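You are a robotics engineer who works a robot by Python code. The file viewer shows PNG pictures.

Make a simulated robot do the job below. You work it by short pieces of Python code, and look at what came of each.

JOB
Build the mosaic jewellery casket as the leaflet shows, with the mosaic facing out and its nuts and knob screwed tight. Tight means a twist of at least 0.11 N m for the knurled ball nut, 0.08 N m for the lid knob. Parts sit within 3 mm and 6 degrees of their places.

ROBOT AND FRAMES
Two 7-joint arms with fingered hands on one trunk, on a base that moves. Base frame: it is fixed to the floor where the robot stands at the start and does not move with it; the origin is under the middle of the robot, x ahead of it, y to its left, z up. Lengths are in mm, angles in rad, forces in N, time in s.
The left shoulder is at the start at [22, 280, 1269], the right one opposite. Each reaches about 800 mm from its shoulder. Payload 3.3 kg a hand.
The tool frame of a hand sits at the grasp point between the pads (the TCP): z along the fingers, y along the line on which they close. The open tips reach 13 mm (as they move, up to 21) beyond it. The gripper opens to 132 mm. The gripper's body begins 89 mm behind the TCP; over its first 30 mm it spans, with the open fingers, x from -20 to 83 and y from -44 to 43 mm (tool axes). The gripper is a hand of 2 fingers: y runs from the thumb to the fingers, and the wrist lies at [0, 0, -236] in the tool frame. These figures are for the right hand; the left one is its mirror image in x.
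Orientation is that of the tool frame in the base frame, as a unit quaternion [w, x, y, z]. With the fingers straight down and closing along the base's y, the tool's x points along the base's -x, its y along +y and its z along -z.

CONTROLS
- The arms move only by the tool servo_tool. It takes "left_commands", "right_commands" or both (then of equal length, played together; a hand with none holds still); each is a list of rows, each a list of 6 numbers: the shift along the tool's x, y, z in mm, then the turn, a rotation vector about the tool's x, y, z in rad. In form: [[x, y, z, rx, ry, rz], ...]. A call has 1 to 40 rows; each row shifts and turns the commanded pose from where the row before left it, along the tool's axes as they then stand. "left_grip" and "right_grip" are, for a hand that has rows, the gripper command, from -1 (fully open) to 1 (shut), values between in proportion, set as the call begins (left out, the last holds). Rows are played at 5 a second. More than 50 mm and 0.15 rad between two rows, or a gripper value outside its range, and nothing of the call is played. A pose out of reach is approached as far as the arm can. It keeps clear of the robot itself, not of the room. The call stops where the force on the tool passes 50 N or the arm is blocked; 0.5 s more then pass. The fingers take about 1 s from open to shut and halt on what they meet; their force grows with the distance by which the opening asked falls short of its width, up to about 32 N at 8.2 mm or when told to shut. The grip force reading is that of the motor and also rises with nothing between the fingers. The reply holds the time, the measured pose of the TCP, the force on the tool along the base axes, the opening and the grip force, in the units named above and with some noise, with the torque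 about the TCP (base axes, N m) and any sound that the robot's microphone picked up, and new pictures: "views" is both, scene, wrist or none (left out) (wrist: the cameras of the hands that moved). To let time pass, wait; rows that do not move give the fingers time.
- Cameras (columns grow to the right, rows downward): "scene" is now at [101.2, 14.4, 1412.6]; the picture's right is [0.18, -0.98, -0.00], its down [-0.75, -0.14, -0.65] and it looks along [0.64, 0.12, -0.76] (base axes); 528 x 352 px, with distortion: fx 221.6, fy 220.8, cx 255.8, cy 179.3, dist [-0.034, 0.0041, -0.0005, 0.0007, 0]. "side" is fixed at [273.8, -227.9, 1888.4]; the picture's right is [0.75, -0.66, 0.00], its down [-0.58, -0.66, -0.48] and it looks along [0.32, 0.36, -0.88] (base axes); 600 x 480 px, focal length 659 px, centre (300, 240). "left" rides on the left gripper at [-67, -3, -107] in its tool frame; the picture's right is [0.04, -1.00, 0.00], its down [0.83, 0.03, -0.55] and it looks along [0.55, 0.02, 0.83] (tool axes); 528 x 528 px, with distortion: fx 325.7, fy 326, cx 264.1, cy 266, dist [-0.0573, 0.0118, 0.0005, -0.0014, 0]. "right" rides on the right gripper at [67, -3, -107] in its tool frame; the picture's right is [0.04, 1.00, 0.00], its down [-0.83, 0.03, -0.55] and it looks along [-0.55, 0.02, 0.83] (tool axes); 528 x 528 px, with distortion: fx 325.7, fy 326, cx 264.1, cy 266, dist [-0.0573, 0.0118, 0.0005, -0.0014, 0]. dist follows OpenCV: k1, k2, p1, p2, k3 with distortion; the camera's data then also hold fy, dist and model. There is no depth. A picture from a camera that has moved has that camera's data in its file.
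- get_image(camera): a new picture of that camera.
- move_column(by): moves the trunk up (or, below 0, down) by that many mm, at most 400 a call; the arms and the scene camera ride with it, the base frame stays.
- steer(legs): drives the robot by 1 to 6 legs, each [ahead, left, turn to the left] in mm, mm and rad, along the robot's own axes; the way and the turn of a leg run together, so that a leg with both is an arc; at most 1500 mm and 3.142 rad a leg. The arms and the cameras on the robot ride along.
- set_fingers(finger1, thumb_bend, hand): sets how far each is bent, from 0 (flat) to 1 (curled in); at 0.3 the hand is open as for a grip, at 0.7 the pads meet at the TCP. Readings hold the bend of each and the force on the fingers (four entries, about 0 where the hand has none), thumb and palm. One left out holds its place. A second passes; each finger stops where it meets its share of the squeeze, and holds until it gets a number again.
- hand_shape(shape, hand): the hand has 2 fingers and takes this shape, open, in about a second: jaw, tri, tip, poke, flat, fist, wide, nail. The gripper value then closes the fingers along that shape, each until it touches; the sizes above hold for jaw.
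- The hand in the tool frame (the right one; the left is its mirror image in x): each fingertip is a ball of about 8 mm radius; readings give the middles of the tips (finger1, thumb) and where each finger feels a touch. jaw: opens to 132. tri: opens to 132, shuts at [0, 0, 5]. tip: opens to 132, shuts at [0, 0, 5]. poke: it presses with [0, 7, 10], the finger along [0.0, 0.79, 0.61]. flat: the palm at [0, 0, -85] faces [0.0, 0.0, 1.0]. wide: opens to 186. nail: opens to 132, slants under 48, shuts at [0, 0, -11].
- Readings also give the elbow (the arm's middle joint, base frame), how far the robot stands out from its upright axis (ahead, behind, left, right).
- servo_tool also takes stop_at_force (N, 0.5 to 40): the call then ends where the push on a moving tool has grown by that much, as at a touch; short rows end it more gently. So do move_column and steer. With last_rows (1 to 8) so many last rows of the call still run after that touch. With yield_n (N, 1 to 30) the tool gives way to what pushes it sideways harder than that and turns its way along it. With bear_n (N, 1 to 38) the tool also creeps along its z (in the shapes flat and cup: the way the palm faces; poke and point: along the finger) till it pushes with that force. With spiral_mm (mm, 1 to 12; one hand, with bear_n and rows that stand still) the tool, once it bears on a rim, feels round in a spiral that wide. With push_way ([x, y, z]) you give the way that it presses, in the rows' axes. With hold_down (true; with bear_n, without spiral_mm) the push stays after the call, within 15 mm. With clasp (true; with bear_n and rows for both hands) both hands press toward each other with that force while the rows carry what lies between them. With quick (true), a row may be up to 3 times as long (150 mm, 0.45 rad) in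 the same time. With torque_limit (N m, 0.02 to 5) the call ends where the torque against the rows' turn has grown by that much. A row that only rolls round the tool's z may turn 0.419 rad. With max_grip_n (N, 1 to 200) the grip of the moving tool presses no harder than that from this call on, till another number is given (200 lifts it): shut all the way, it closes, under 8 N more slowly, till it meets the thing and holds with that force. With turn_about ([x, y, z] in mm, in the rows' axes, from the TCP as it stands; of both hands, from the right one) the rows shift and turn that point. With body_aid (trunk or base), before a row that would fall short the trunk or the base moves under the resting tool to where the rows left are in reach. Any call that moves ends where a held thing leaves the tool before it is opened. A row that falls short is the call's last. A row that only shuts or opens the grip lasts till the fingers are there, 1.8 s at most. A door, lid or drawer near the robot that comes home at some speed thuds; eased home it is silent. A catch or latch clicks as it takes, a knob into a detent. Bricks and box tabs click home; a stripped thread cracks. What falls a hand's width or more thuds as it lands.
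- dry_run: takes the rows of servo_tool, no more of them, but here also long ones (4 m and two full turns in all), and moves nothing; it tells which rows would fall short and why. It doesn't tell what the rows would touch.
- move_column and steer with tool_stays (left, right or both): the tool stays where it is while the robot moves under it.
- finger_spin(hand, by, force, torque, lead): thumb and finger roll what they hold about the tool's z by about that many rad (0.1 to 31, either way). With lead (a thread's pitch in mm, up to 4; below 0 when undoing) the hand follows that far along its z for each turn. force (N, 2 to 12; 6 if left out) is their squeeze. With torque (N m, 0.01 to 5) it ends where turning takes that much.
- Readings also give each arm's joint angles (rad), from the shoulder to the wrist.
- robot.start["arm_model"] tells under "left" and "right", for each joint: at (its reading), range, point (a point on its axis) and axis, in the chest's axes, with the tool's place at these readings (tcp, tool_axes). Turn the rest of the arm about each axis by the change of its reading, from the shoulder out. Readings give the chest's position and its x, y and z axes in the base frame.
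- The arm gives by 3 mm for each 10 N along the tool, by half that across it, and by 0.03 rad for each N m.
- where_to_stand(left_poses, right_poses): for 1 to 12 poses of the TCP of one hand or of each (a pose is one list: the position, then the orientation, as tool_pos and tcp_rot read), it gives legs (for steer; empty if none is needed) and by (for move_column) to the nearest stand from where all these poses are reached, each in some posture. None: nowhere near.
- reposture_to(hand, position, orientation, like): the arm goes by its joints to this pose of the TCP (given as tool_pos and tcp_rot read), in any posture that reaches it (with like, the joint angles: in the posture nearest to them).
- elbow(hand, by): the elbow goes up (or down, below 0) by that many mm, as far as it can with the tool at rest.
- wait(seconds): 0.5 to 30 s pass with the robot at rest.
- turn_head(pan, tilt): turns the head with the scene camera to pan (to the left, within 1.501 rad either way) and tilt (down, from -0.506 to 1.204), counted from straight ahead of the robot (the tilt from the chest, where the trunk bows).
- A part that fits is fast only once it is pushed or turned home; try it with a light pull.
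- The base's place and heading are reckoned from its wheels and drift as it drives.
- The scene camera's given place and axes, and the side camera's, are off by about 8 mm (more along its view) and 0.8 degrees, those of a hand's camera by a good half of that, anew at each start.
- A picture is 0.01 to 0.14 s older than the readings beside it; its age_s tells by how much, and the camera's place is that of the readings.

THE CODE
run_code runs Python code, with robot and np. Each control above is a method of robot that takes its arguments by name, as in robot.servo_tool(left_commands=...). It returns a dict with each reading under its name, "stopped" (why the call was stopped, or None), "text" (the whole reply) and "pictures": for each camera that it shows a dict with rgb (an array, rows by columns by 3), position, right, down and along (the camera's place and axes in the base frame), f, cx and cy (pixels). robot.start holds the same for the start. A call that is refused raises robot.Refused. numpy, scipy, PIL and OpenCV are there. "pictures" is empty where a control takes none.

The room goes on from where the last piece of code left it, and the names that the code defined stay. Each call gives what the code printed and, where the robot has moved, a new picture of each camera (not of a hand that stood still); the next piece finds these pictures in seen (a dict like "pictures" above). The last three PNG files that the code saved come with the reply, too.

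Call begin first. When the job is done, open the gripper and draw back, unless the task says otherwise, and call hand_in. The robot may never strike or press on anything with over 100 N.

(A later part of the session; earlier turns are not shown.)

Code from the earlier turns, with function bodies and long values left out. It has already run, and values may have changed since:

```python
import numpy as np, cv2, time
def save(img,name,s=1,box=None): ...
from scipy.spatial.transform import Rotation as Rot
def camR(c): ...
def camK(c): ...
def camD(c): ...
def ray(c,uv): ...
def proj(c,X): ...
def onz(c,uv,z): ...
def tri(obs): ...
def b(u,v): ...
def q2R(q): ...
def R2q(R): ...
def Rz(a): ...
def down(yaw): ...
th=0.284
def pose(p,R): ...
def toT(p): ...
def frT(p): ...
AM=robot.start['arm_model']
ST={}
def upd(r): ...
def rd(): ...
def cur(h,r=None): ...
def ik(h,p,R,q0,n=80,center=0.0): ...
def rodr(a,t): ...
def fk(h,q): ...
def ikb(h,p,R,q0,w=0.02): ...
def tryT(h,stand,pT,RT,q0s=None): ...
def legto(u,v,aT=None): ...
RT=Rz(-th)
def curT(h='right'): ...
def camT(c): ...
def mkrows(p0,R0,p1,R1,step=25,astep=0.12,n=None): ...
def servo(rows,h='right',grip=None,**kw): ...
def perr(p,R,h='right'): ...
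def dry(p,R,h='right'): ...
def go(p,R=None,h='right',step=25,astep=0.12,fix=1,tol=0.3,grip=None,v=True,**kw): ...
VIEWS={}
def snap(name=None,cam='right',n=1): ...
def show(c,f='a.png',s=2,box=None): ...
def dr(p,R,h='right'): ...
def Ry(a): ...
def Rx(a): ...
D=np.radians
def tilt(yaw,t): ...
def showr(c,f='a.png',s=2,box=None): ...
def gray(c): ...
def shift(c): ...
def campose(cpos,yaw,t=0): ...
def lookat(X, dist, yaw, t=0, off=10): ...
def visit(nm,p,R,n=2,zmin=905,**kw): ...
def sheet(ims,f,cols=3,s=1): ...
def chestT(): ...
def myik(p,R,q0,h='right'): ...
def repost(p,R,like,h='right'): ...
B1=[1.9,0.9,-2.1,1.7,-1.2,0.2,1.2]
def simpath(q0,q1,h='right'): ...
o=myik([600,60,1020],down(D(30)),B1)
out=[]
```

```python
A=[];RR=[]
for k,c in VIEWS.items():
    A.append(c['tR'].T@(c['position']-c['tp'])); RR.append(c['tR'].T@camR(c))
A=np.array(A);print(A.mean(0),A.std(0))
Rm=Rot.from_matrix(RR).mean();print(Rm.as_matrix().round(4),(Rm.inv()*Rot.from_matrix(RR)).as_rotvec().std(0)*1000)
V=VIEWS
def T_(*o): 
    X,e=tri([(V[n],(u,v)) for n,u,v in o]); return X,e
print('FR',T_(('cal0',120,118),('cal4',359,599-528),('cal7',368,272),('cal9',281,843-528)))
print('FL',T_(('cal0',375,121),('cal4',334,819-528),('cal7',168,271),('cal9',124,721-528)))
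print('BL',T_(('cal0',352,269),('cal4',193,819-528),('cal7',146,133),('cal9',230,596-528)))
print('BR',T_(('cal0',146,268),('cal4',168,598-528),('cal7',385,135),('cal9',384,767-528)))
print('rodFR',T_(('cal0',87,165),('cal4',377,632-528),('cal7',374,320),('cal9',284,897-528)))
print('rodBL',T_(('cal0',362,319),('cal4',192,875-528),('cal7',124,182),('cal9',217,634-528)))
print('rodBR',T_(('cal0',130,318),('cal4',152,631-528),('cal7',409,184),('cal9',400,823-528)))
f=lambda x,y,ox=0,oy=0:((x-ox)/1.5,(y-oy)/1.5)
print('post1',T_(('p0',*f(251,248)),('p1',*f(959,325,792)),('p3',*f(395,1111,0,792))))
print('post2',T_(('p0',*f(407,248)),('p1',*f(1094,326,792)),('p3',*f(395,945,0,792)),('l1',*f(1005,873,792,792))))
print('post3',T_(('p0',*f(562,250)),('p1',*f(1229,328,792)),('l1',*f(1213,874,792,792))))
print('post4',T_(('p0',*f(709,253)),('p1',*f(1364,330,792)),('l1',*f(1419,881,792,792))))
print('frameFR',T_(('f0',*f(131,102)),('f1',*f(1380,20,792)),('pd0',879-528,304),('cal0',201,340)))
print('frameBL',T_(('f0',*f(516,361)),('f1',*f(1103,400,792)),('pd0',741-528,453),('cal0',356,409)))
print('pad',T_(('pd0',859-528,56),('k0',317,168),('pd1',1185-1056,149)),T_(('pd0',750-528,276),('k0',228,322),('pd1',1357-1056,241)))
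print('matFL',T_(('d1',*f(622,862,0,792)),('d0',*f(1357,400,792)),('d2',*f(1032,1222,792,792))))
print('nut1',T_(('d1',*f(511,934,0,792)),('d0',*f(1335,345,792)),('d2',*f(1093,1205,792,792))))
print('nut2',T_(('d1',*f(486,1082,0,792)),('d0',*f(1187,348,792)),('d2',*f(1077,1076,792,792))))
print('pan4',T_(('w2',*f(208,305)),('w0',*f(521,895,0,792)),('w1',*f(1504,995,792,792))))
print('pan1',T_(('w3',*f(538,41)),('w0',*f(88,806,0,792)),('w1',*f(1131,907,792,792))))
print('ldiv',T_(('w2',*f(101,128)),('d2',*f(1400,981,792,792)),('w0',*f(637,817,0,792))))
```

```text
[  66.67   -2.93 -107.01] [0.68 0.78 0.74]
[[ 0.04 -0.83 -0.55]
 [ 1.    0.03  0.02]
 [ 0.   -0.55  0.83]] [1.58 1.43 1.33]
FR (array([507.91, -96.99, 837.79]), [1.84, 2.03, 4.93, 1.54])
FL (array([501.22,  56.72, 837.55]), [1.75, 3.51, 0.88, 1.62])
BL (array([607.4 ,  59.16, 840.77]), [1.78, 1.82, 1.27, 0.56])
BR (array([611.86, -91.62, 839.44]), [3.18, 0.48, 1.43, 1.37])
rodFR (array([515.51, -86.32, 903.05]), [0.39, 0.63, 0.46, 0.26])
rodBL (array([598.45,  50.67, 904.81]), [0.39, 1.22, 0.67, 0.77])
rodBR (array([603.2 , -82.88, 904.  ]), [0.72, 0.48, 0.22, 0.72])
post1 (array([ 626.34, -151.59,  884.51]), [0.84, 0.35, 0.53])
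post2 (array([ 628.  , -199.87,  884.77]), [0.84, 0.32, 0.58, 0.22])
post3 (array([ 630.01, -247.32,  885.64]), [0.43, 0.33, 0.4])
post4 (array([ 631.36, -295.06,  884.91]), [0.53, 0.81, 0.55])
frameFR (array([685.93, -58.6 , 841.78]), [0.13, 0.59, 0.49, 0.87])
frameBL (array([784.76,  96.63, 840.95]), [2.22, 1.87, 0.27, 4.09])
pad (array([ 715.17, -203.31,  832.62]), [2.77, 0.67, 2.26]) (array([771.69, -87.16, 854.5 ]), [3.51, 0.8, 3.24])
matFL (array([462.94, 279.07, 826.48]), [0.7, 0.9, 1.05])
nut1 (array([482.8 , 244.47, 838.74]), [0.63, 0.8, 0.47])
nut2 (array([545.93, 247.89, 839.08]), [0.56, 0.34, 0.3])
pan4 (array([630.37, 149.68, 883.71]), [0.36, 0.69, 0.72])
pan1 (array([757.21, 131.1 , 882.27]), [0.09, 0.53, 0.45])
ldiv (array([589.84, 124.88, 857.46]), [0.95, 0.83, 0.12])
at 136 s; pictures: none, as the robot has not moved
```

```python
src=r'''
import numpy as np, cv2
from scipy.spatial.transform import Rotation as Rot
from scipy.ndimage import map_coordinates, gaussian_filter1d
from PIL import Image, ImageDraw
def rv2R(v):
    t=np.sqrt(v[0]**2+v[1]**2+v[2]**2)
    if t<1e-12: return np.eye(3)
    a=np.asarray(v)/t;K=np.array([[0,-a[2],a[1]],[a[2],0,-a[0]],[-a[1],a[0],0]]);return np.eye(3)+np.sin(t)*K+(1-np.cos(t))*K@K
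PAR={}; OBJ={}
HE0p=np.array([67,-3,-107.]); HE0R=None
PK=['x','y','z','rx','ry','yaw']
def addobj(n,kind,x,y,z,yaw=0,rx=0,ry=0,hand=False):
    OBJ[n]={'kind':kind,'hand':hand}
    for k,v in zip(PK,(x,y,z,rx,ry,yaw)): PAR[n+'.'+k]=float(v)
def opose(n,P=PAR):
    return np.array([P[n+'.x'],P[n+'.y'],P[n+'.z']]),rv2R([P[n+'.rx'],P[n+'.ry'],0])@rv2R([0,0,P[n+'.yaw']])
def vtool(c,P=PAR):
    n=c['name'];d=[P.get(n+'.'+k,0.) for k in PK]
    return c['tp0']+np.array(d[:3]),rv2R(d[3:])@c['tR0']
def vcam(c,P=PAR):
    p,R=vtool(c,P);d=[P['he.'+k] for k in PK]
    return p+R@(HE0p+np.array(d[:3])),R@rv2R(d[3:])@HE0R
def oworld(n,c,P=PAR):
    p,R=opose(n,P)
    if OBJ[n]['hand']:
        tp,tR=vtool(c,P);F=np.diag([-1.,1,-1]); return tp+tR@F@p,tR@F@R
    return p,R
def pj(c,X,P=PAR,cam=None):
    cp,cR=cam or vcam(c,P);Y=(np.atleast_2d(X)-cp)@cR;z=np.maximum(Y[:,2],1);x=Y[:,0]/z;y=Y[:,1]/z
    k1,k2,p1,p2,_=c['dist'];k1=k1+P['cam.k1'];r2=np.minimum(x*x+y*y,3);s=1+k1*r2+k2*r2*r2;f=1+P['cam.f']
    return np.c_[c['f']*f*(x*s+2*p1*x*y+p2*(r2+2*x*x))+c['cx'],c['fy']*f*(y*s+p1*(r2+2*y*y)+2*p2*x*y)+c['cy']]
def vray(c,uv,P=PAR):
    cp,cR=vcam(c,P);f=1+P['cam.f'];K=np.array([[c['f']*f,0,c['cx']],[0,c['fy']*f,c['cy']],[0,0,1.]]);dd=np.array(c['dist'],float);dd[0]+=P['cam.k1']
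    p=cv2.undistortPoints(np.array(uv,float).reshape(1,1,2),K,dd).ravel();d=cR@np.array([p[0],p[1],1.]);return cp,d/np.linalg.norm(d)
def vonz(c,uv,z):
    o,d=vray(c,uv);return o+d*(z-o[2])/d[2]
def vtri(obs):
    A=np.zeros((3,3));b=np.zeros(3);rs=[]
    for c,uv in obs:
        o,d=vray(c,uv);M=np.eye(3)-np.outer(d,d);A+=M;b+=M@o;rs.append((o,M))
    X=np.linalg.solve(A,b); return X,[round(float(np.linalg.norm(M@(X-o))),2) for o,M in rs]
def rect(a,b): return np.array([[a,b],[-a,b],[-a,-b],[a,-b]],float)
def octa(a,b,c): return np.array([[a,b-c],[a-c,b],[-a+c,b],[-a,b-c],[-a,-b+c],[-a+c,-b],[a-c,-b],[a,-b+c]],float)
# a shape is a list of primitives; ('pr',poly,z0,z1,use,axis,solid)
SH={}
def prism(poly,z0,z1,use='tv',axis='z',solid=True): return ('pr',np.asarray(poly,float),z0,z1,use,axis,solid)
def lift(poly,z,axis):
    n=len(poly)
    return np.c_[poly,np.full(n,z)] if axis=='z' else np.c_[np.full(n,z),poly]
def samples(n,P,cl,cnt=None):
    # cl: camera in the object's frame. returns points, tangents, counts
    pts=[];tan=[];out=[];i=0
    def num(L):
        nonlocal i
        k=cnt[i] if cnt is not None else max(1,int(L/2.5)); i+=1; out.append(k); return k
    def segs(A,B):
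        for a,b in zip(A,B):
            d=b-a;L=np.sqrt(d@d);k=num(L);m=min(0.45,1.2/L);s=m+(1-2*m)*(np.arange(k)+.5)/k
            pts.append(a+s[:,None]*d);tan.append(np.tile(d/L,(k,1)))
    for g in SH[OBJ[n]['kind']](P):
        if g[0]=='pr':
            _,poly,z0,z1,use,ax,_s=g;T=lift(poly,z1,ax);B=lift(poly,z0,ax)
            if 't' in use: segs(T,np.roll(T,-1,0))
            if 'b' in use: segs(B,np.roll(B,-1,0))
            if 'v' in use: segs(B,T)
        elif g[0]=='seg': segs([np.array(g[1],float)],[np.array(g[2],float)])
        elif g[0]=='circ':
            _,c,r=g;k=num(max(12*2.5,6.28*r*1.5));a=np.arange(k)*2*np.pi/k
            pts.append(np.array(c)+r*np.c_[np.cos(a),np.sin(a),0*a]);tan.append(np.c_[-np.sin(a),np.cos(a),0*a])
        elif g[0]=='cyl':
            _,x,y,z0,z1,r=g;d=cl[:2]-[x,y];L=max(np.sqrt(d@d),r*1.01);b=np.arctan2(d[1],d[0]);w=np.arccos(r/L)
            for s in(-1,1):
                q=np.array([x+r*np.cos(b+s*w),y+r*np.sin(b+s*w)]);segs([np.r_[q,z0]],[np.r_[q,z1]])
        elif g[0]=='sph':
            _,c,r=g;c=np.array(c,float);d=cl-c;L=np.sqrt(d@d);d=d/L;e1=np.cross(d,[0.3,0.2,0.01]);e1/=np.linalg.norm(e1);e2=np.cross(d,e1)
            k=num(6.28*r*1.5);a=np.arange(k)*2*np.pi/k;rr=r*np.sqrt(1-r*r/L/L)
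            pts.append(c+d*r*r/L+rr*(np.outer(np.cos(a),e1)+np.outer(np.sin(a),e2)));tan.append(np.outer(-np.sin(a),e1)+np.outer(np.cos(a),e2))
    return np.vstack(pts),np.vstack(tan),out
def inpoly(p,poly):
    x,y=p[:,0],p[:,1];r=np.zeros(len(p),bool)
    for (a,b),(c,d) in zip(poly,np.roll(poly,-1,0)):
        if b!=d: r^=((b>y)!=(d>y))&(x<(c-a)*(y-b)/(d-b)+a)
    return r
def blocked(n,c,X,cp,P=PAR):
    p,R=oworld(n,c,P);X=(X-p)@R;o=(cp-p)@R;r=np.zeros(len(X),bool)
    for g in SH[OBJ[n]['kind']](P):
        if g[0]=='cyl':
            a=np.arange(8)*np.pi/4;g=prism(np.c_[g[1]+g[5]*.95*np.cos(a),g[2]+g[5]*.95*np.sin(a)],g[3],g[4])
        if g[0]=='sph':
            d=o-X;L=np.linalg.norm(d,axis=1);d=d/L[:,None];w=np.array(g[1])-X;t=(w*d).sum(1)
            r|=(t>0)&(np.linalg.norm(w-t[:,None]*d,axis=1)<g[2]*0.97)
        if g[0]!='pr' or not g[6]: continue
        _,poly,z0,z1,use,ax,_s=g;Y,oo=(X,o) if ax=='z' else (X[:,[1,2,0]],o[[1,2,0]])
        d=oo-Y;L=np.linalg.norm(d,axis=1);e=0.15/L
        with np.errstate(all='ignore'):
            for z in(z0,z1):
                t=(z-Y[:,2])/d[:,2];r|=(t>e)&(t<1)&inpoly(Y[:,:2]+t[:,None]*d[:,:2],poly)
            for a,b in zip(poly,np.roll(poly,-1,0)):
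                u=b-a;nn=np.array([u[1],-u[0]]);t=((a-Y[:,:2])@nn)/(d[:,:2]@nn);Q=Y+t[:,None]*d;s=(Q[:,:2]-a)@u/(u@u)
                r|=(t>e)&(t<1)&(s>=0)&(s<=1)&(Q[:,2]>=z0)&(Q[:,2]<=z1)
    return r
def visible(c,n,objs,P=PAR):
    cam=vcam(c,P);p,R=oworld(n,c,P);pl,tl,cnt=samples(n,P,(cam[0]-p)@R);X=pl@R.T+p;Tn=tl@R.T
    uv=pj(c,X,P,cam);t=pj(c,X+Tn*0.5,P,cam)-uv;tl_=np.linalg.norm(t,axis=1);t=t/(tl_[:,None]+1e-9)
    Y=(X-cam[0])@cam[1]
    ok=(Y[:,2]>20)&(uv>6).all(1)&(uv<521).all(1)&(tl_*Y[:,2]/c['f']>0.12)&(np.hypot(Y[:,0],Y[:,1])<1.35*Y[:,2])
    i=np.where(ok)[0]
    if c.get('mask') is not None and len(i): i=i[~c['mask'][uv[i,1].astype(int),uv[i,0].astype(int)]]
    for m in objs:
        if len(i): i=i[~blocked(m,c,X[i],cam[0],P)]
    return i,uv[i],t[i],cnt,Y[i,2]
def measure(c,n,objs,rng=3,thr=6,maxd=420,P=PAR):
    i,uv,t,cnt,dep=visible(c,n,objs,P)
    k=dep<maxd;i,uv,t=i[k],uv[k],t[k]
    if len(i)<3: return None
    nr=np.c_[-t[:,1],t[:,0]];s=np.arange(-rng-2,rng+2.01,0.25);prof=0
    if 'img' not in c: c['img']=c['rgb'].astype(np.float32)
    for a in(-1,0,1):
        Q=(uv[:,None]+s[None,:,None]*nr[:,None]+a*t[:,None]).astype(np.float32)
        prof=prof+cv2.remap(c['img'],Q[...,0],Q[...,1],cv2.INTER_CUBIC,borderMode=cv2.BORDER_REPLICATE)/3
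    g=np.linalg.norm(gaussian_filter1d(prof,2.0,axis=1,order=1)*4,axis=2)
    pk=np.zeros_like(g,bool);pk[:,1:-1]=(g[:,1:-1]>=g[:,:-2])&(g[:,1:-1]>g[:,2:]);pk&=(np.abs(s)<=rng)[None]&(g>thr)
    sc=np.where(pk,g**0.7*np.exp(-0.5*(s/(rng*0.6))**2)[None],0);j=sc.argmax(1);ar=np.arange(len(j));ok=sc[ar,j]>0;j=np.clip(j,1,len(s)-2)
    a,b,d=g[ar,j-1],g[ar,j],g[ar,j+1];off=s[j]+0.25*0.5*(a-d)/np.minimum(a-2*b+d,-1e-6)
    if ok.sum()<3: return None
    m=uv+off[:,None]*nr
    return dict(c=c,n=n,i=i[ok],nr=nr[ok],m=m[ok],cnt=cnt,w=np.clip(b[ok]/25,0.3,1))
def resid(b,P):
    c=b['c'];cam=vcam(c,P);p,R=oworld(b['n'],c,P)
    if 'pt' in b: return (pj(c,b['pt'](P)@R.T+p,P,cam)-b['m']).ravel()
    pl,_,_=samples(b['n'],P,(cam[0]-p)@R,b['cnt']);return ((pj(c,pl[b['i']]@R.T+p,P,cam)-b['m'])*b['nr']).sum(1)
def solve(blocks,free,it=3,sc=0.5,sig=0.7,P=PAR,extra=None):
    # free: name -> (prior mean or None, sigma)
    names=list(free);ix={k:i for i,k in enumerate(names)};mu=np.array([P.get(k,0.) if free[k][0] is None else free[k][0] for k in names]);sg=np.array([free[k][1] for k in names])
    for k in names: P.setdefault(k,0.)
    for _ in range(it):
        H=np.diag(1/sg**2);x=np.array([P[k] for k in names]);gv=(x-mu)/sg**2
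        for b in blocks:
            pre=(b['c']['name'],b['n'],'he','cam')+tuple(DEP.get(OBJ[b['n']]['kind'],()))+(OBJ[b['n']]['kind'].upper(),)
            ks=[k for k in names if k.split('.')[0] in pre]
            if not ks: continue
            r=resid(b,P);J=np.zeros((len(r),len(ks)))
            for a,k in enumerate(ks):
                h=1e-5;v=P[k];P[k]=v+h;J[:,a]=(resid(b,P)-r)/h;P[k]=v
            w=b['w']/(1+(r/sc)**2)/sig**2;ii=[ix[k] for k in ks]
            H[np.ix_(ii,ii)]+=J.T@(J*w[:,None]);gv[ii]+=J.T@(w*r)
        dx=-np.linalg.solve(H,gv)
        for k,d in zip(names,dx): P[k]+=float(d)
    return dict(zip(names,np.sqrt(np.diag(np.linalg.inv(H)))))
DEP={}
def overlay(c,objs,s=3,box=None,blocks=None,occ=None,P=PAR,gain=1):
    box=box or (0,0,528,528);im=Image.fromarray(np.clip(c['rgb']*float(gain),0,255).astype(np.uint8)).crop(box);im=im.resize((int(im.width*s),int(im.height*s)),Image.BICUBIC);dr=ImageDraw.Draw(im)
    for n in objs:
        i,uv,t,_,_=visible(c,n,objs if occ is None else occ,P)
        for q,tt in zip((uv+0.5-box[:2])*s,t): dr.line([tuple(q-tt*1.2),tuple(q+tt*1.2)],fill=(255,0,0) if not OBJ[n]['hand'] else (0,0,255))
    return np.array(im)
'''
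open('mf.py','w').write(src); exec(src)
HE0R=Rm.as_matrix()
for k in PK: PAR['he.'+k]=0.
PAR['cam.f']=0.;PAR['cam.k1']=0.
ims=np.array([c['rgb'] for k,c in VIEWS.items()]).astype(float)
med=np.median(ims,0);mx=np.percentile(ims.max(3),85,axis=0)
m=(mx<128).astype(np.uint8);m[:210]=0;m=cv2.morphologyEx(m,cv2.MORPH_CLOSE,np.ones((15,15)));MOPEN=cv2.dilate(m,np.ones((11,11)))>0
save((med*np.where(MOPEN,1,0.5)[...,None]).astype(np.uint8),'a.png')
def prep(nm,c,mask=None):
    c['name']='v_'+nm
    R2=camR(c)@HE0R.T; rv=Rot.from_matrix(R2@c['tR'].T).as_rotvec()
    c['tR0']=rv2R(rv/2)@c['tR']; c['tp0']=(c['tp']+c['position']-c['tR0']@HE0p)/2; c['mask']=mask
    for k in PK: PAR[c['name']+'.'+k]=0.
    return c
for k,c in VIEWS.items(): prep(k,c,MOPEN)
```

```text
at 136 s; pictures: a.png
```

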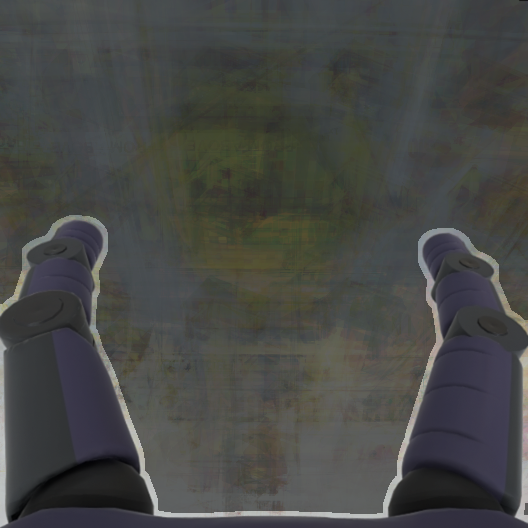

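```python
PAR.update({'PLATE.a':52.5,'PLATE.b':76,'PLATE.t':3,'ROD.a':43,'ROD.b':67,'ROD.r':2.0,'ROD.h':66,
 'FRAME.a':52,'FRAME.b':76,'FRAME.ia':32,'FRAME.ib':56,'FRAME.t':3,'FRAME.r':2.5,
 'POST.a':7.5,'POST.g':3,'POST.d':4,'POST.h':58,'POST.r':2.5,'MAT.a':168,'MAT.b':305})
CS=[(1,1),(-1,1),(-1,-1),(1,-1)]
SH['plate']=lambda P:[prism(rect(P['PLATE.a'],P['PLATE.b']),-P['PLATE.t'],0,'t')]+[('cyl',sx*P['ROD.a'],sy*P['ROD.b'],8,P['ROD.h']-1,P['ROD.r']) for sx,sy in CS]
def frame_(P):
    a,b,ia,ib,t=[P['FRAME.'+k] for k in('a','b','ia','ib','t')]
    return [prism(rect(a,b),-t,0,'t',solid=False),prism(rect(ia,ib),-t,0,'t',solid=False)]+[('circ',(sx*P['ROD.a'],sy*P['ROD.b'],0),P['FRAME.r']) for sx,sy in CS]+\
      [prism(rect((a-ia)/2,b)+[s*(a+ia)/2,0],-t,0,'') for s in(-1,1)]+[prism(rect(ia,(b-ib)/2)+[0,s*(b+ib)/2],-t,0,'') for s in(-1,1)]
SH['frame']=frame_;DEP['plate']=('ROD',);DEP['frame']=('ROD',)
def post_(P):
    a,g,d=P['POST.a'],P['POST.g'],P['POST.d']
    poly=[(a,a),(-a,a),(-a,-a),(-g,-a),(-g,-d),(g,-d),(g,-a),(a,-a),(a,-g),(d,-g),(d,g),(a,g)]
    return [prism(poly,-P['POST.h'],0,'t'),prism(rect(a,a),-P['POST.h'],0,'v',solid=False),('circ',(0,0,0),P['POST.r'])]
SH['post']=post_
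SH['mat']=lambda P:[prism(rect(P['MAT.a'],P['MAT.b']),-1,0,'t',solid=False)]
addobj('base','plate',557,-18,838.5,0.036);addobj('frm','frame',735.5,19,841.5,0.036)
for i,p in enumerate([(626.3,-151.6),(628,-199.9),(630,-247.3),(631.4,-295.1)]): addobj('post%d'%(i+1),'post',*p,885,0.036)
print(vonz(V['f0'],f(159,129),841.5),vonz(V['f0'],f(525,131),841.5),vonz(V['f0'],f(205,343),841.5),vonz(V['f0'],f(498,343),841.5),vonz(V['f0'],f(191,156),841.5),vonz(V['f0'],f(482,325),841.5))
objs=['base','frm','post1','post2','post3','post4']
sheet([overlay(V[k],objs,1.5) for k in('cal0','cal4','cal7','f0')],'a.png',2)
sheet([overlay(V[k],objs,3,(0,0,528,260)) for k in('p0','l1')],'b.png',1)
```

```text
[694.46 -49.97 841.5 ] [690.24  82.09 841.5 ] [781.23 -47.54 841.5 ] [775.89  85.11 841.5 ] [703.28 -39.83 841.5 ] [767.37  76.64 841.5 ]
at 136 s; pictures: a.png, b.png
```

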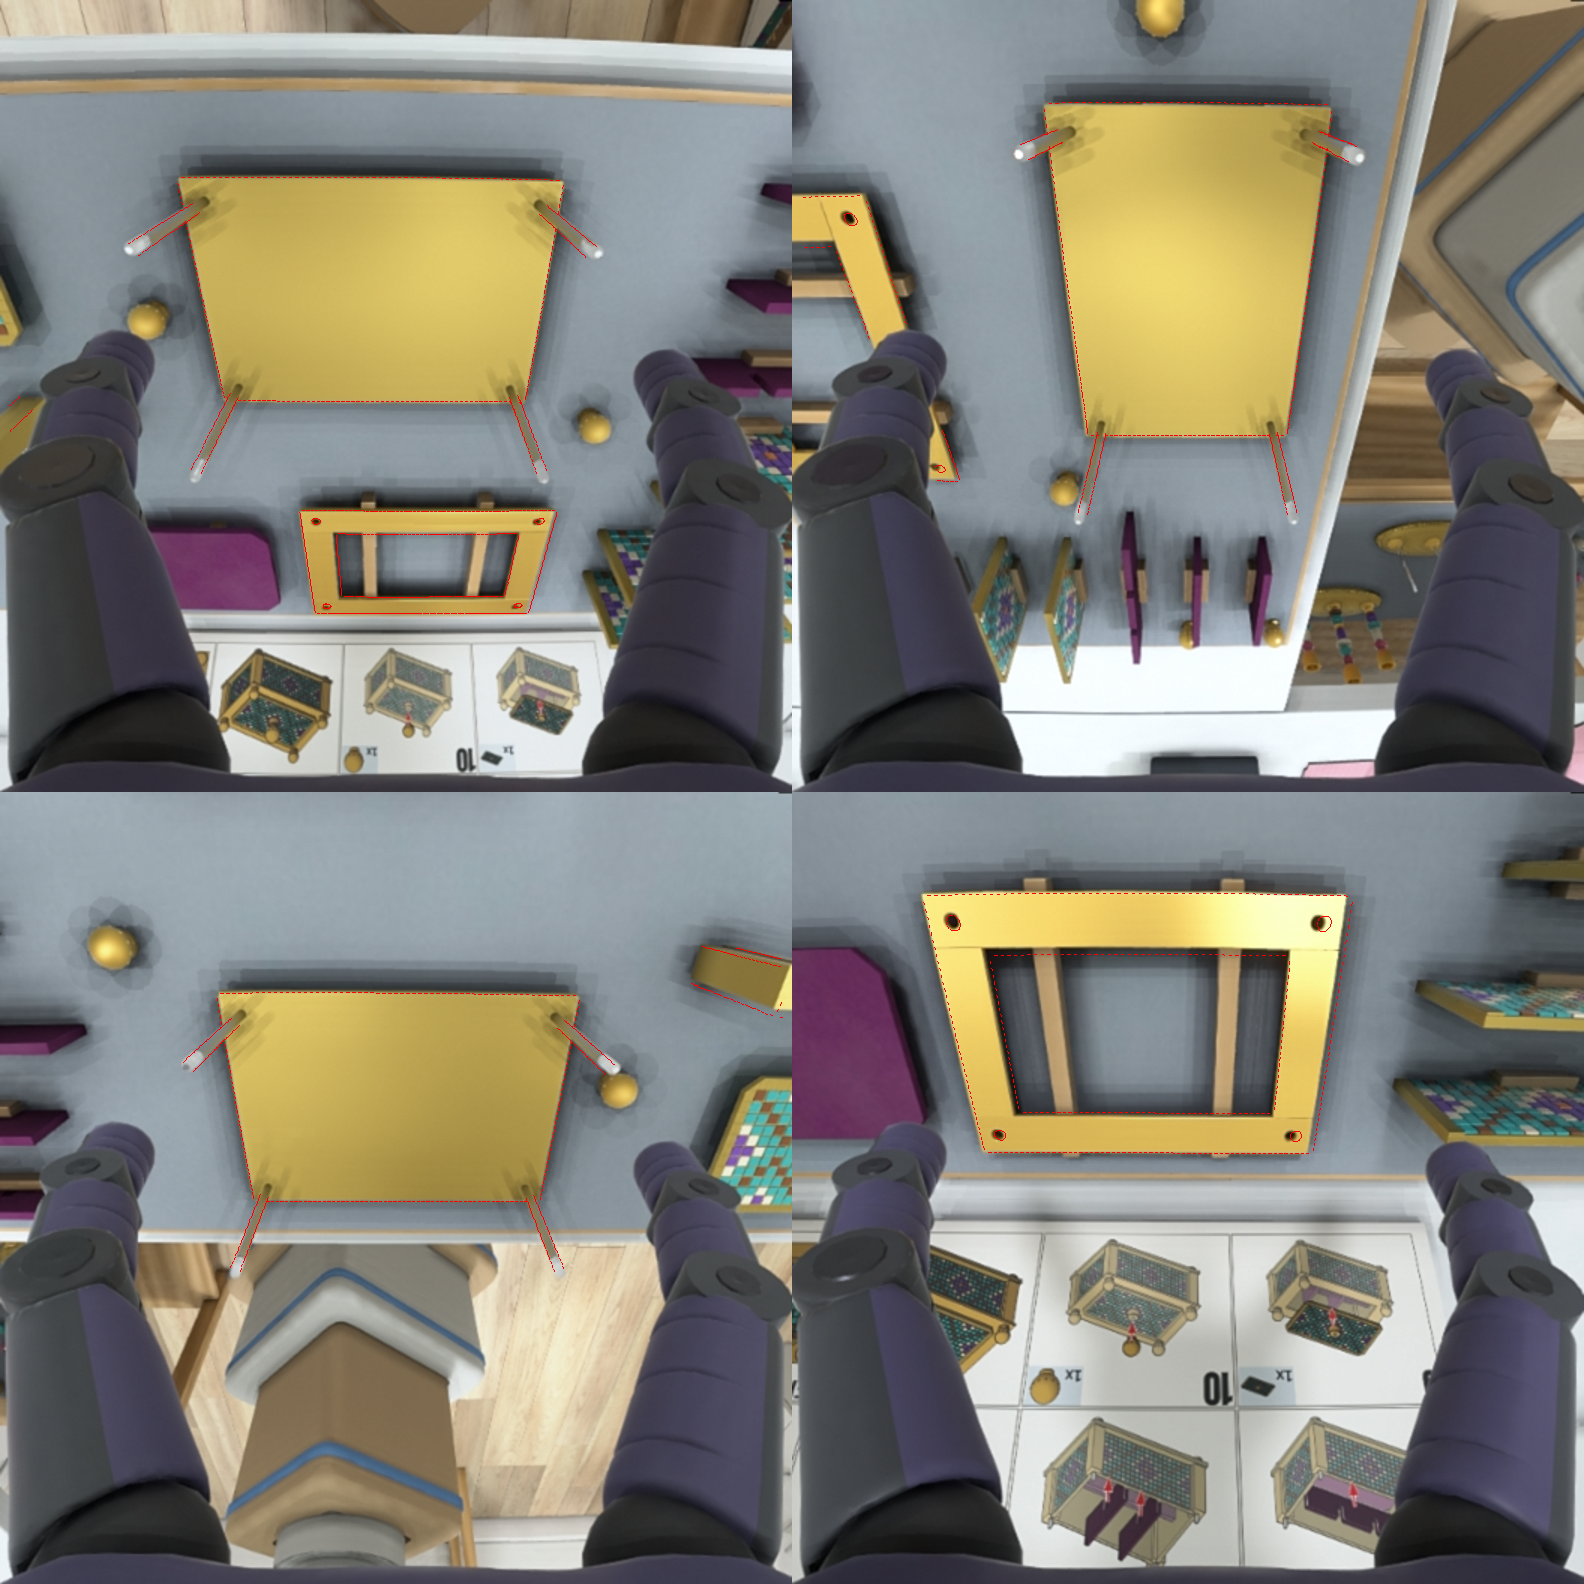

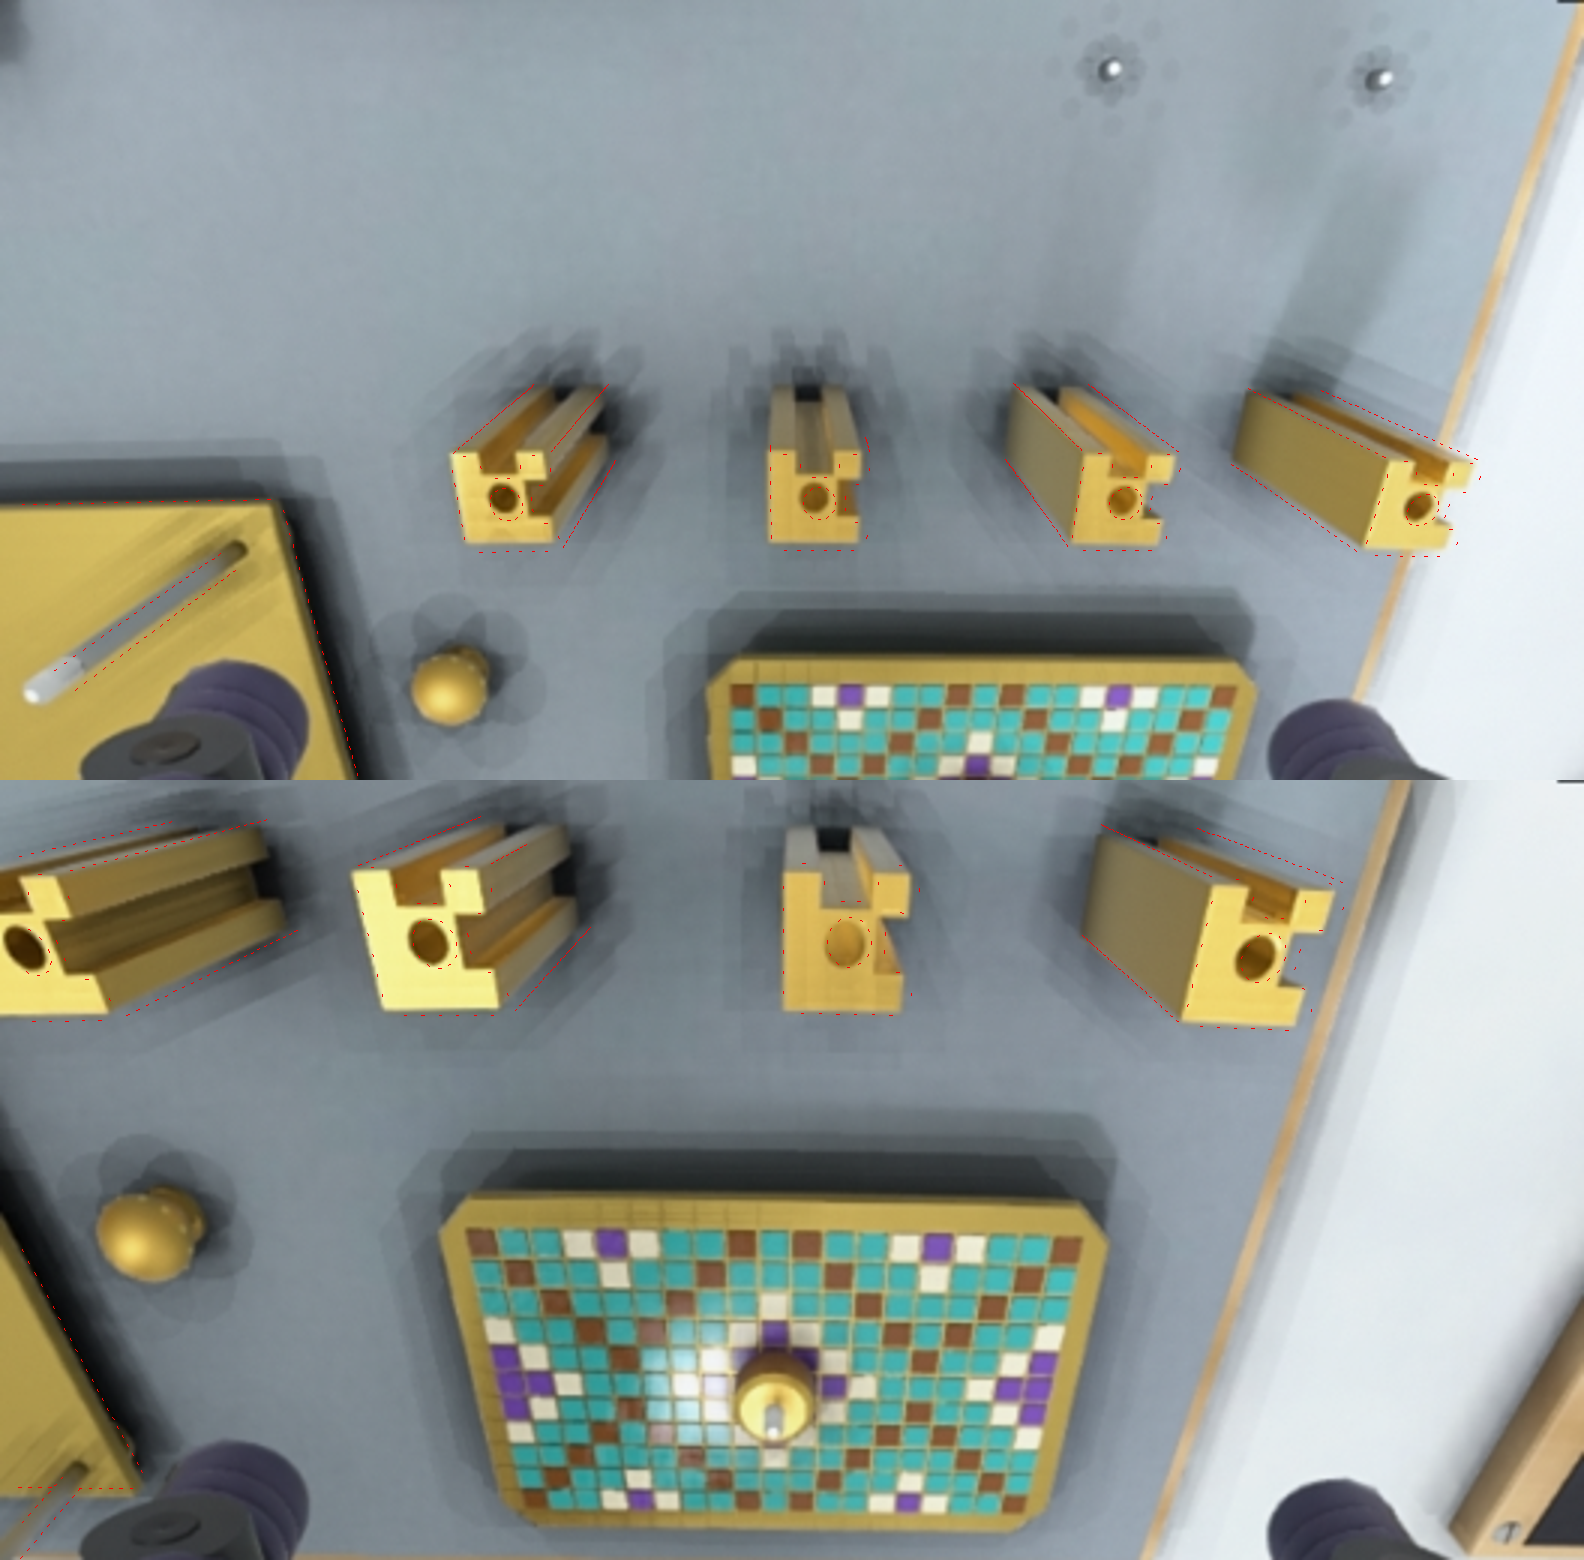

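```python
src=src.replace("""            if 'v' in use: segs(B,T)""","""            if 'v' in use: segs(B,T)
            if 's' in use or 'i' in use:
                u=np.roll(poly,-1,0)-poly;nn=np.c_[u[:,1],-u[:,0]]*(1 if 's' in use else -1);ff=((cl[:2]-poly)*nn).sum(1)>0
                segs(np.where(ff[:,None],B,T),np.where(ff[:,None],np.roll(B,-1,0),np.roll(T,-1,0)))""")
open('mf.py','w').write(src)
_keep=(PAR,OBJ,SH,DEP,HE0R)
def reload_():
    s=src.replace("PAR={}; OBJ={}","").replace("; HE0R=None","").replace("SH={}","").replace("DEP={}","")
    exec(s,globals())
reload_()
PAR.update({'POST.a':7,'POST.r':2.2,'POST.d':3.5,'FRAME.ia':33,'FRAME.ib':57,'ROD.b':66.5,'PLATE.b':75.5,'FRAME.b':75.5,'frm.y':18})
SH['plate']=lambda P:[prism(rect(P['PLATE.a'],P['PLATE.b']),-P['PLATE.t'],0,'s')]+[('cyl',sx*P['ROD.a'],sy*P['ROD.b'],8,P['ROD.h']-1,P['ROD.r']) for sx,sy in CS]
def frame_(P):
    a,b,ia,ib,t=[P['FRAME.'+k] for k in('a','b','ia','ib','t')]
    return [prism(rect(a,b),-t,0,'s',solid=False),prism(rect(ia,ib),-t,0,'i',solid=False)]+[('circ',(sx*P['ROD.a'],sy*P['ROD.b'],0),P['FRAME.r']) for sx,sy in CS]+\
      [prism(rect((a-ia)/2,b)+[s*(a+ia)/2,0],-t,0,'') for s in(-1,1)]+[prism(rect(ia,(b-ib)/2)+[0,s*(b+ib)/2],-t,0,'') for s in(-1,1)]
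SH['frame']=frame_
def vfree(c,sp=0.6,sr=0.0015): return {c['name']+'.'+k:(0,sp if i<3 else sr) for i,k in enumerate(PK)}
def ofree(n,ks='x y z yaw',s=20,sr=0.2): return {n+'.'+k:(None,s if k in'xyz' else sr) for k in ks.split()}
def sfree(*pre,s=3): return {k:(None,s) for k in PAR if k.split('.')[0] in pre}
def runfit(views,objs,free,rngs=(5,3,2),occ=None,it=2,**kw):
    for rg in rngs:
        B=[b for c in views for n in objs for b in [measure(c,n,occ or objs,rg,**kw)] if b]
        sd=solve(B,free,it,sc=max(0.4,rg/4))
    r=np.concatenate([resid(b,PAR) for b in B]);print('n',len(r),'mad px',np.median(np.abs(r)).round(3))
    return B,sd
def pp(*pre,sd={}):
    for p in pre: print(p,' '.join('%s=%.*f%s'%(k.split('.')[1],4 if k.split('.')[1] in('rx','ry','yaw','f','k1') else 2,v,('(%.2g)'%sd[k]) if k in sd else '') for k,v in PAR.items() if k.split('.')[0]==p))
vs=[c for k,c in V.items() if k not in('gap','gap2','lf1','lf2','lf3')]
fr={}
for c in vs: fr.update(vfree(c))
for n in objs: fr.update(ofree(n))
fr.update({'he.'+k:(0,4 if i<3 else 0.008) for i,k in enumerate(PK)});fr.update(sfree('PLATE','ROD','FRAME','POST'));fr.pop('ROD.h');fr.pop('POST.h')
t0=time.time();B,sd=runfit(vs,objs,fr,(5,4,3,2,2));print(time.time()-t0)
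pp('he','PLATE','ROD','FRAME','POST',*objs,sd=sd)
for c in vs: print(c['name'],np.array([PAR[c['name']+'.'+k]*(1 if i<3 else 1000) for i,k in enumerate(PK)]))
```

```text
n 10153 mad px 0.151
24.048537731170654
he x=-2.17(0.18) y=-1.13(0.18) z=-1.55(0.91) rx=-0.0063(0.00044) ry=0.0071(0.00045) yaw=0.0015(0.00099)
PLATE a=51.92(0.054) b=75.11(0.074) t=3.95(0.14)
ROD a=43.04(0.042) b=66.08(0.062) r=1.94(0.013) h=66.00
FRAME a=52.05(0.052) b=75.13(0.072) ia=33.95(0.04) ib=56.94(0.06) t=0.25(0.059) r=2.45(0.028)
POST a=6.98(0.012) g=2.84(0.036) d=3.56(0.038) h=58.00 r=2.24(0.023)
base x=557.18(0.16) y=-17.55(0.15) z=842.06(0.93) rx=0.0000 ry=0.0000 yaw=0.0298(0.00098)
frm x=736.23(0.19) y=17.91(0.19) z=842.32(0.92) rx=0.0000 ry=0.0000 yaw=0.0302(0.001)
post1 x=626.21(0.18) y=-150.69(0.18) z=885.68(0.92) rx=0.0000 ry=0.0000 yaw=0.0138(0.004)
post2 x=627.58(0.2) y=-198.70(0.21) z=885.70(0.92) rx=0.0000 ry=0.0000 yaw=0.0341(0.0037)
post3 x=629.02(0.24) y=-246.63(0.24) z=885.71(0.93) rx=0.0000 ry=0.0000 yaw=0.0193(0.005)
post4 x=630.48(0.28) y=-294.60(0.29) z=885.68(0.94) rx=0.0000 ry=0.0000 yaw=0.0225(0.0047)
v_cal0 [0.12 0.08 0.16 0.08 0.48 0.86]
v_cal1 [-0.59  0.25  0.1  -0.94 -0.85  0.77]
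v_cal3 [ 0.26 -0.25 -0.41  1.08 -0.98 -0.23]
v_cal4 [-0.33  0.01 -0.25  1.05 -0.13  1.31]
v_cal5 [ 0.44 -0.59 -0.49 -0.07 -0.05 -0.04]
v_cal6 [-0.29 -0.48  0.15  0.5  -1.67 -1.77]
v_cal7 [-0.13  0.46  1.07 -0.04 -0.03 -1.67]
v_cal8 [ 0.3   0.22  0.21 -0.13 -0.21 -0.62]
v_cal9 [-0.4  -0.64  0.69 -1.75 -0.24 -0.67]
v_p0 [ 0.05  0.12  0.14  0.52 -0.27 -0.37]
v_p1 [ 0.15  0.04 -0.27  0.89 -0.21 -0.5 ]
v_p3 [-0.05  0.04 -0.05  0.27 -0.18 -0.89]
v_l1 [ 0.4  -0.07  0.02  0.55 -0.91 -1.26]
v_k0 [-0.6   0.52 -0.08 -0.67  1.2   1.36]
v_pd0 [-0.42 -0.3  -0.31 -0.61  0.62  1.04]
v_pd1 [-0.14  0.48 -0.06 -0.03 -0.63  1.39]
v_f0 [ 0.39  0.29 -0.43 -0.05 -0.09  0.14]
v_f1 [ 0.34 -0.    0.65 -0.41  1.15 -1.04]
v_w0 [0. 0. 0. 0. 0. 0.]
v_w1 [0. 0. 0. 0. 0. 0.]
v_w2 [ 1.22 -0.4  -0.12  0.31  1.93  0.92]
v_d0 [0. 0. 0. 0. 0. 0.]
v_d1 [-0.36 -0.25 -0.44 -0.17  0.18 -0.  ]
v_d2 [-0.05  0.4  -0.32  0.54  0.03  0.27]
v_w3 [-0.3   0.06  0.03 -0.06  0.68  0.72]
at 136 s; pictures: none, as the robot has not moved
```

```python
def T_(*o): 
    X,e=vtri([(V[n],(u,v)) for n,u,v in o]); return X,e
def loc(X,n='base'):
    p,R=opose(n);return (np.array(X)-p)@R
print('matFL in',T_(('d1',*f(610,878,0,792)),('d0',*f(1349,396,792)),('d2',*f(1038,1218,792,792))))
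print('matBL in',T_(('w3',*f(162,90)),('w1',*f(1075,1187,792,792)),('w0',*f(135,1170,0,792))))
print('matFR in',T_(('p0',*f(632,477)),('p1',*f(1336,442,792)),('l1',*f(1362,1182,792,792))))
print('pad',T_(('pd0',859-528,56),('k0',317,168),('pd1',1185-1056,149)))
for z in (836,840): print(z,[vonz(V['pd0'],(u-528,v),z)[:2] for u,v in [(859,56),(872,72),(736,55),(723,70),(750,276),(735,263),(845,276),(859,263)]])
print('lid',T_(('l1',*f(1027,1002,792,792)),('p0',*f(368,331)),('p3',*f(698,1020,0,792))),T_(('l1',*f(1013,1018,792,792)),('p0',*f(355,343)),('p3',*f(533,1020,0,792))))
print('stud',T_(('l1',774/3,(1432-780)/3),('p0',*f(492,423)),('p3',*f(662,820,0,792)),('p1',*f(1197,423,792))))
print('knob',T_(('k0',199,88),('cal1',715-528,422)))
print('nut3',T_(('w2',*f(89,199)),('d2',*f(1468,883,792,792)),('cal7',74,104)),'nut4',T_(('l1',146/3,(1238-780)/3),('p0',450/3,687/3),('p3',*f(521,1159,0,792))))
print('pan4',T_(('w2',*f(208,305)),('w0',*f(521,895,0,792)),('w1',*f(1504,995,792,792))),T_(('w2',*f(468,307)),('w0',*f(496,1126,0,792))))
print('pan3',T_(('w2',*f(243,391)),('w0',*f(384,894,0,792)),('w1',*f(1382,990,792,792))),T_(('w2',*f(453,393)),('w0',*f(385,1126,0,792))))
print('pan2',T_(('w2',*f(214,449)),('w0',*f(234,802,0,792)),('w1',*f(1266,909,792,792))),T_(('w2',*f(496,451)),('w0',*f(284,1176,0,792)),('w1',*f(1238,1214,792,792))))
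print('pan1',T_(('w3',*f(538,41)),('w0',*f(88,806,0,792)),('w1',*f(1131,907,792,792))),T_(('w3',*f(223,162)),('w0',*f(182,1176,0,792)),('w1',*f(1146,1212,792,792))))
print('ldiv',T_(('w2',*f(101,128)),('d2',*f(1400,981,792,792)),('w0',*f(637,817,0,792))),T_(('w2',*f(566,130)),('d2',*f(1051,979,792,792)),('d0',*f(1086,373,792))))
print('sd1',T_(('d1',*f(239,1105,0,792)),('d2',*f(1322,1093,792,792)),('d0',*f(1196,67,792))),T_(('d1',*f(439,1108,0,792)),('d2',*f(1123,1093,792,792)),('d0',*f(1194,320,792))))
print('sd2',T_(('d1',*f(210,1013,0,792)),('d2',*f(1310,1188,792,792)),('d0',*f(1339,70,792))),T_(('d1',*f(449,1017,0,792)),('d2',*f(1128,1188,792,792)),('d0',*f(1307,320,792))))
show(V['w0'],'a.png',5,(200,40,400,260));show(V['w2'],'b.png',4,(30,10,400,230));show(V['d1'],'c.png',5,(100,50,390,290))
```

```text
matFL in (array([467.33, 275.72, 829.68]), [0.26, 0.44, 0.28])
matBL in (array([797.43, 280.19, 837.99]), [2.2, 0.96, 1.94])
matFR in (array([ 485.04, -337.23,  827.14]), [0.75, 0.79, 0.27])
pad (array([ 714.93, -202.55,  834.22]), [3.43, 0.47, 3.09])
836 [array([ 714.63, -205.66]), array([ 706.73, -198.33]), array([ 780.46, -203.61]), array([ 787.66, -196.25]), array([774.8 , -74.12]), array([784.61, -83.36]), array([710.35, -75.89]), array([701.85, -85.7 ])]
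840 [array([ 715.37, -204.89]), array([ 707.63, -197.71]), array([ 779.89, -202.89]), array([ 786.95, -195.67]), array([774.35, -75.98]), array([783.96, -85.04]), array([711.18, -77.72]), array([702.85, -87.33])]
lid (array([ 602.74, -195.12,  935.89]), [21.95, 19.23, 33.8]) (array([ 573.2 , -178.51,  842.77]), [0.07, 0.91, 0.92])
stud (array([ 545.38, -240.49,  862.15]), [0.62, 0.26, 0.58, 0.07])
knob (array([ 785.47, -245.68,  842.59]), [0.33, 0.33])
nut3 (array([622.81,  99.7 , 841.26]), [0.88, 0.95, 0.41]) nut4 (array([ 569.75, -120.46,  840.15]), [0.41, 0.5, 0.49])
pan4 (array([630.9 , 150.19, 886.24]), [0.74, 0.47, 0.42]) (array([628.25, 227.3 , 886.17]), [0.04, 0.04])
pan3 (array([672.86, 151.76, 885.69]), [0.49, 0.32, 0.51]) (array([670.58, 228.59, 885.86]), [0.17, 0.17])
pan2 (array([715.27, 130.07, 885.22]), [0.4, 0.48, 0.47]) (array([711.29, 252.96, 885.46]), [0.07, 0.55, 0.61])
pan1 (array([756.48, 131.55, 884.81]), [0.78, 0.22, 0.89]) (array([753.06, 254.45, 884.94]), [0.56, 0.62, 0.68])
ldiv (array([589.84, 126.18, 861.39]), [1.2, 1.3, 0.81]) (array([585.33, 249.34, 862.08]), [0.48, 0.44, 0.57])
sd1 (array([546.63, 147.74, 858.92]), [0.63, 0.42, 0.34]) (array([544.06, 226.67, 859.01]), [0.4, 0.49, 0.16])
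sd2 (array([504.91, 146.52, 859.12]), [0.49, 0.47, 0.63]) (array([502.38, 225.37, 859.32]), [0.38, 0.18, 0.26])
at 136 s; pictures: a.png, b.png, c.png
```

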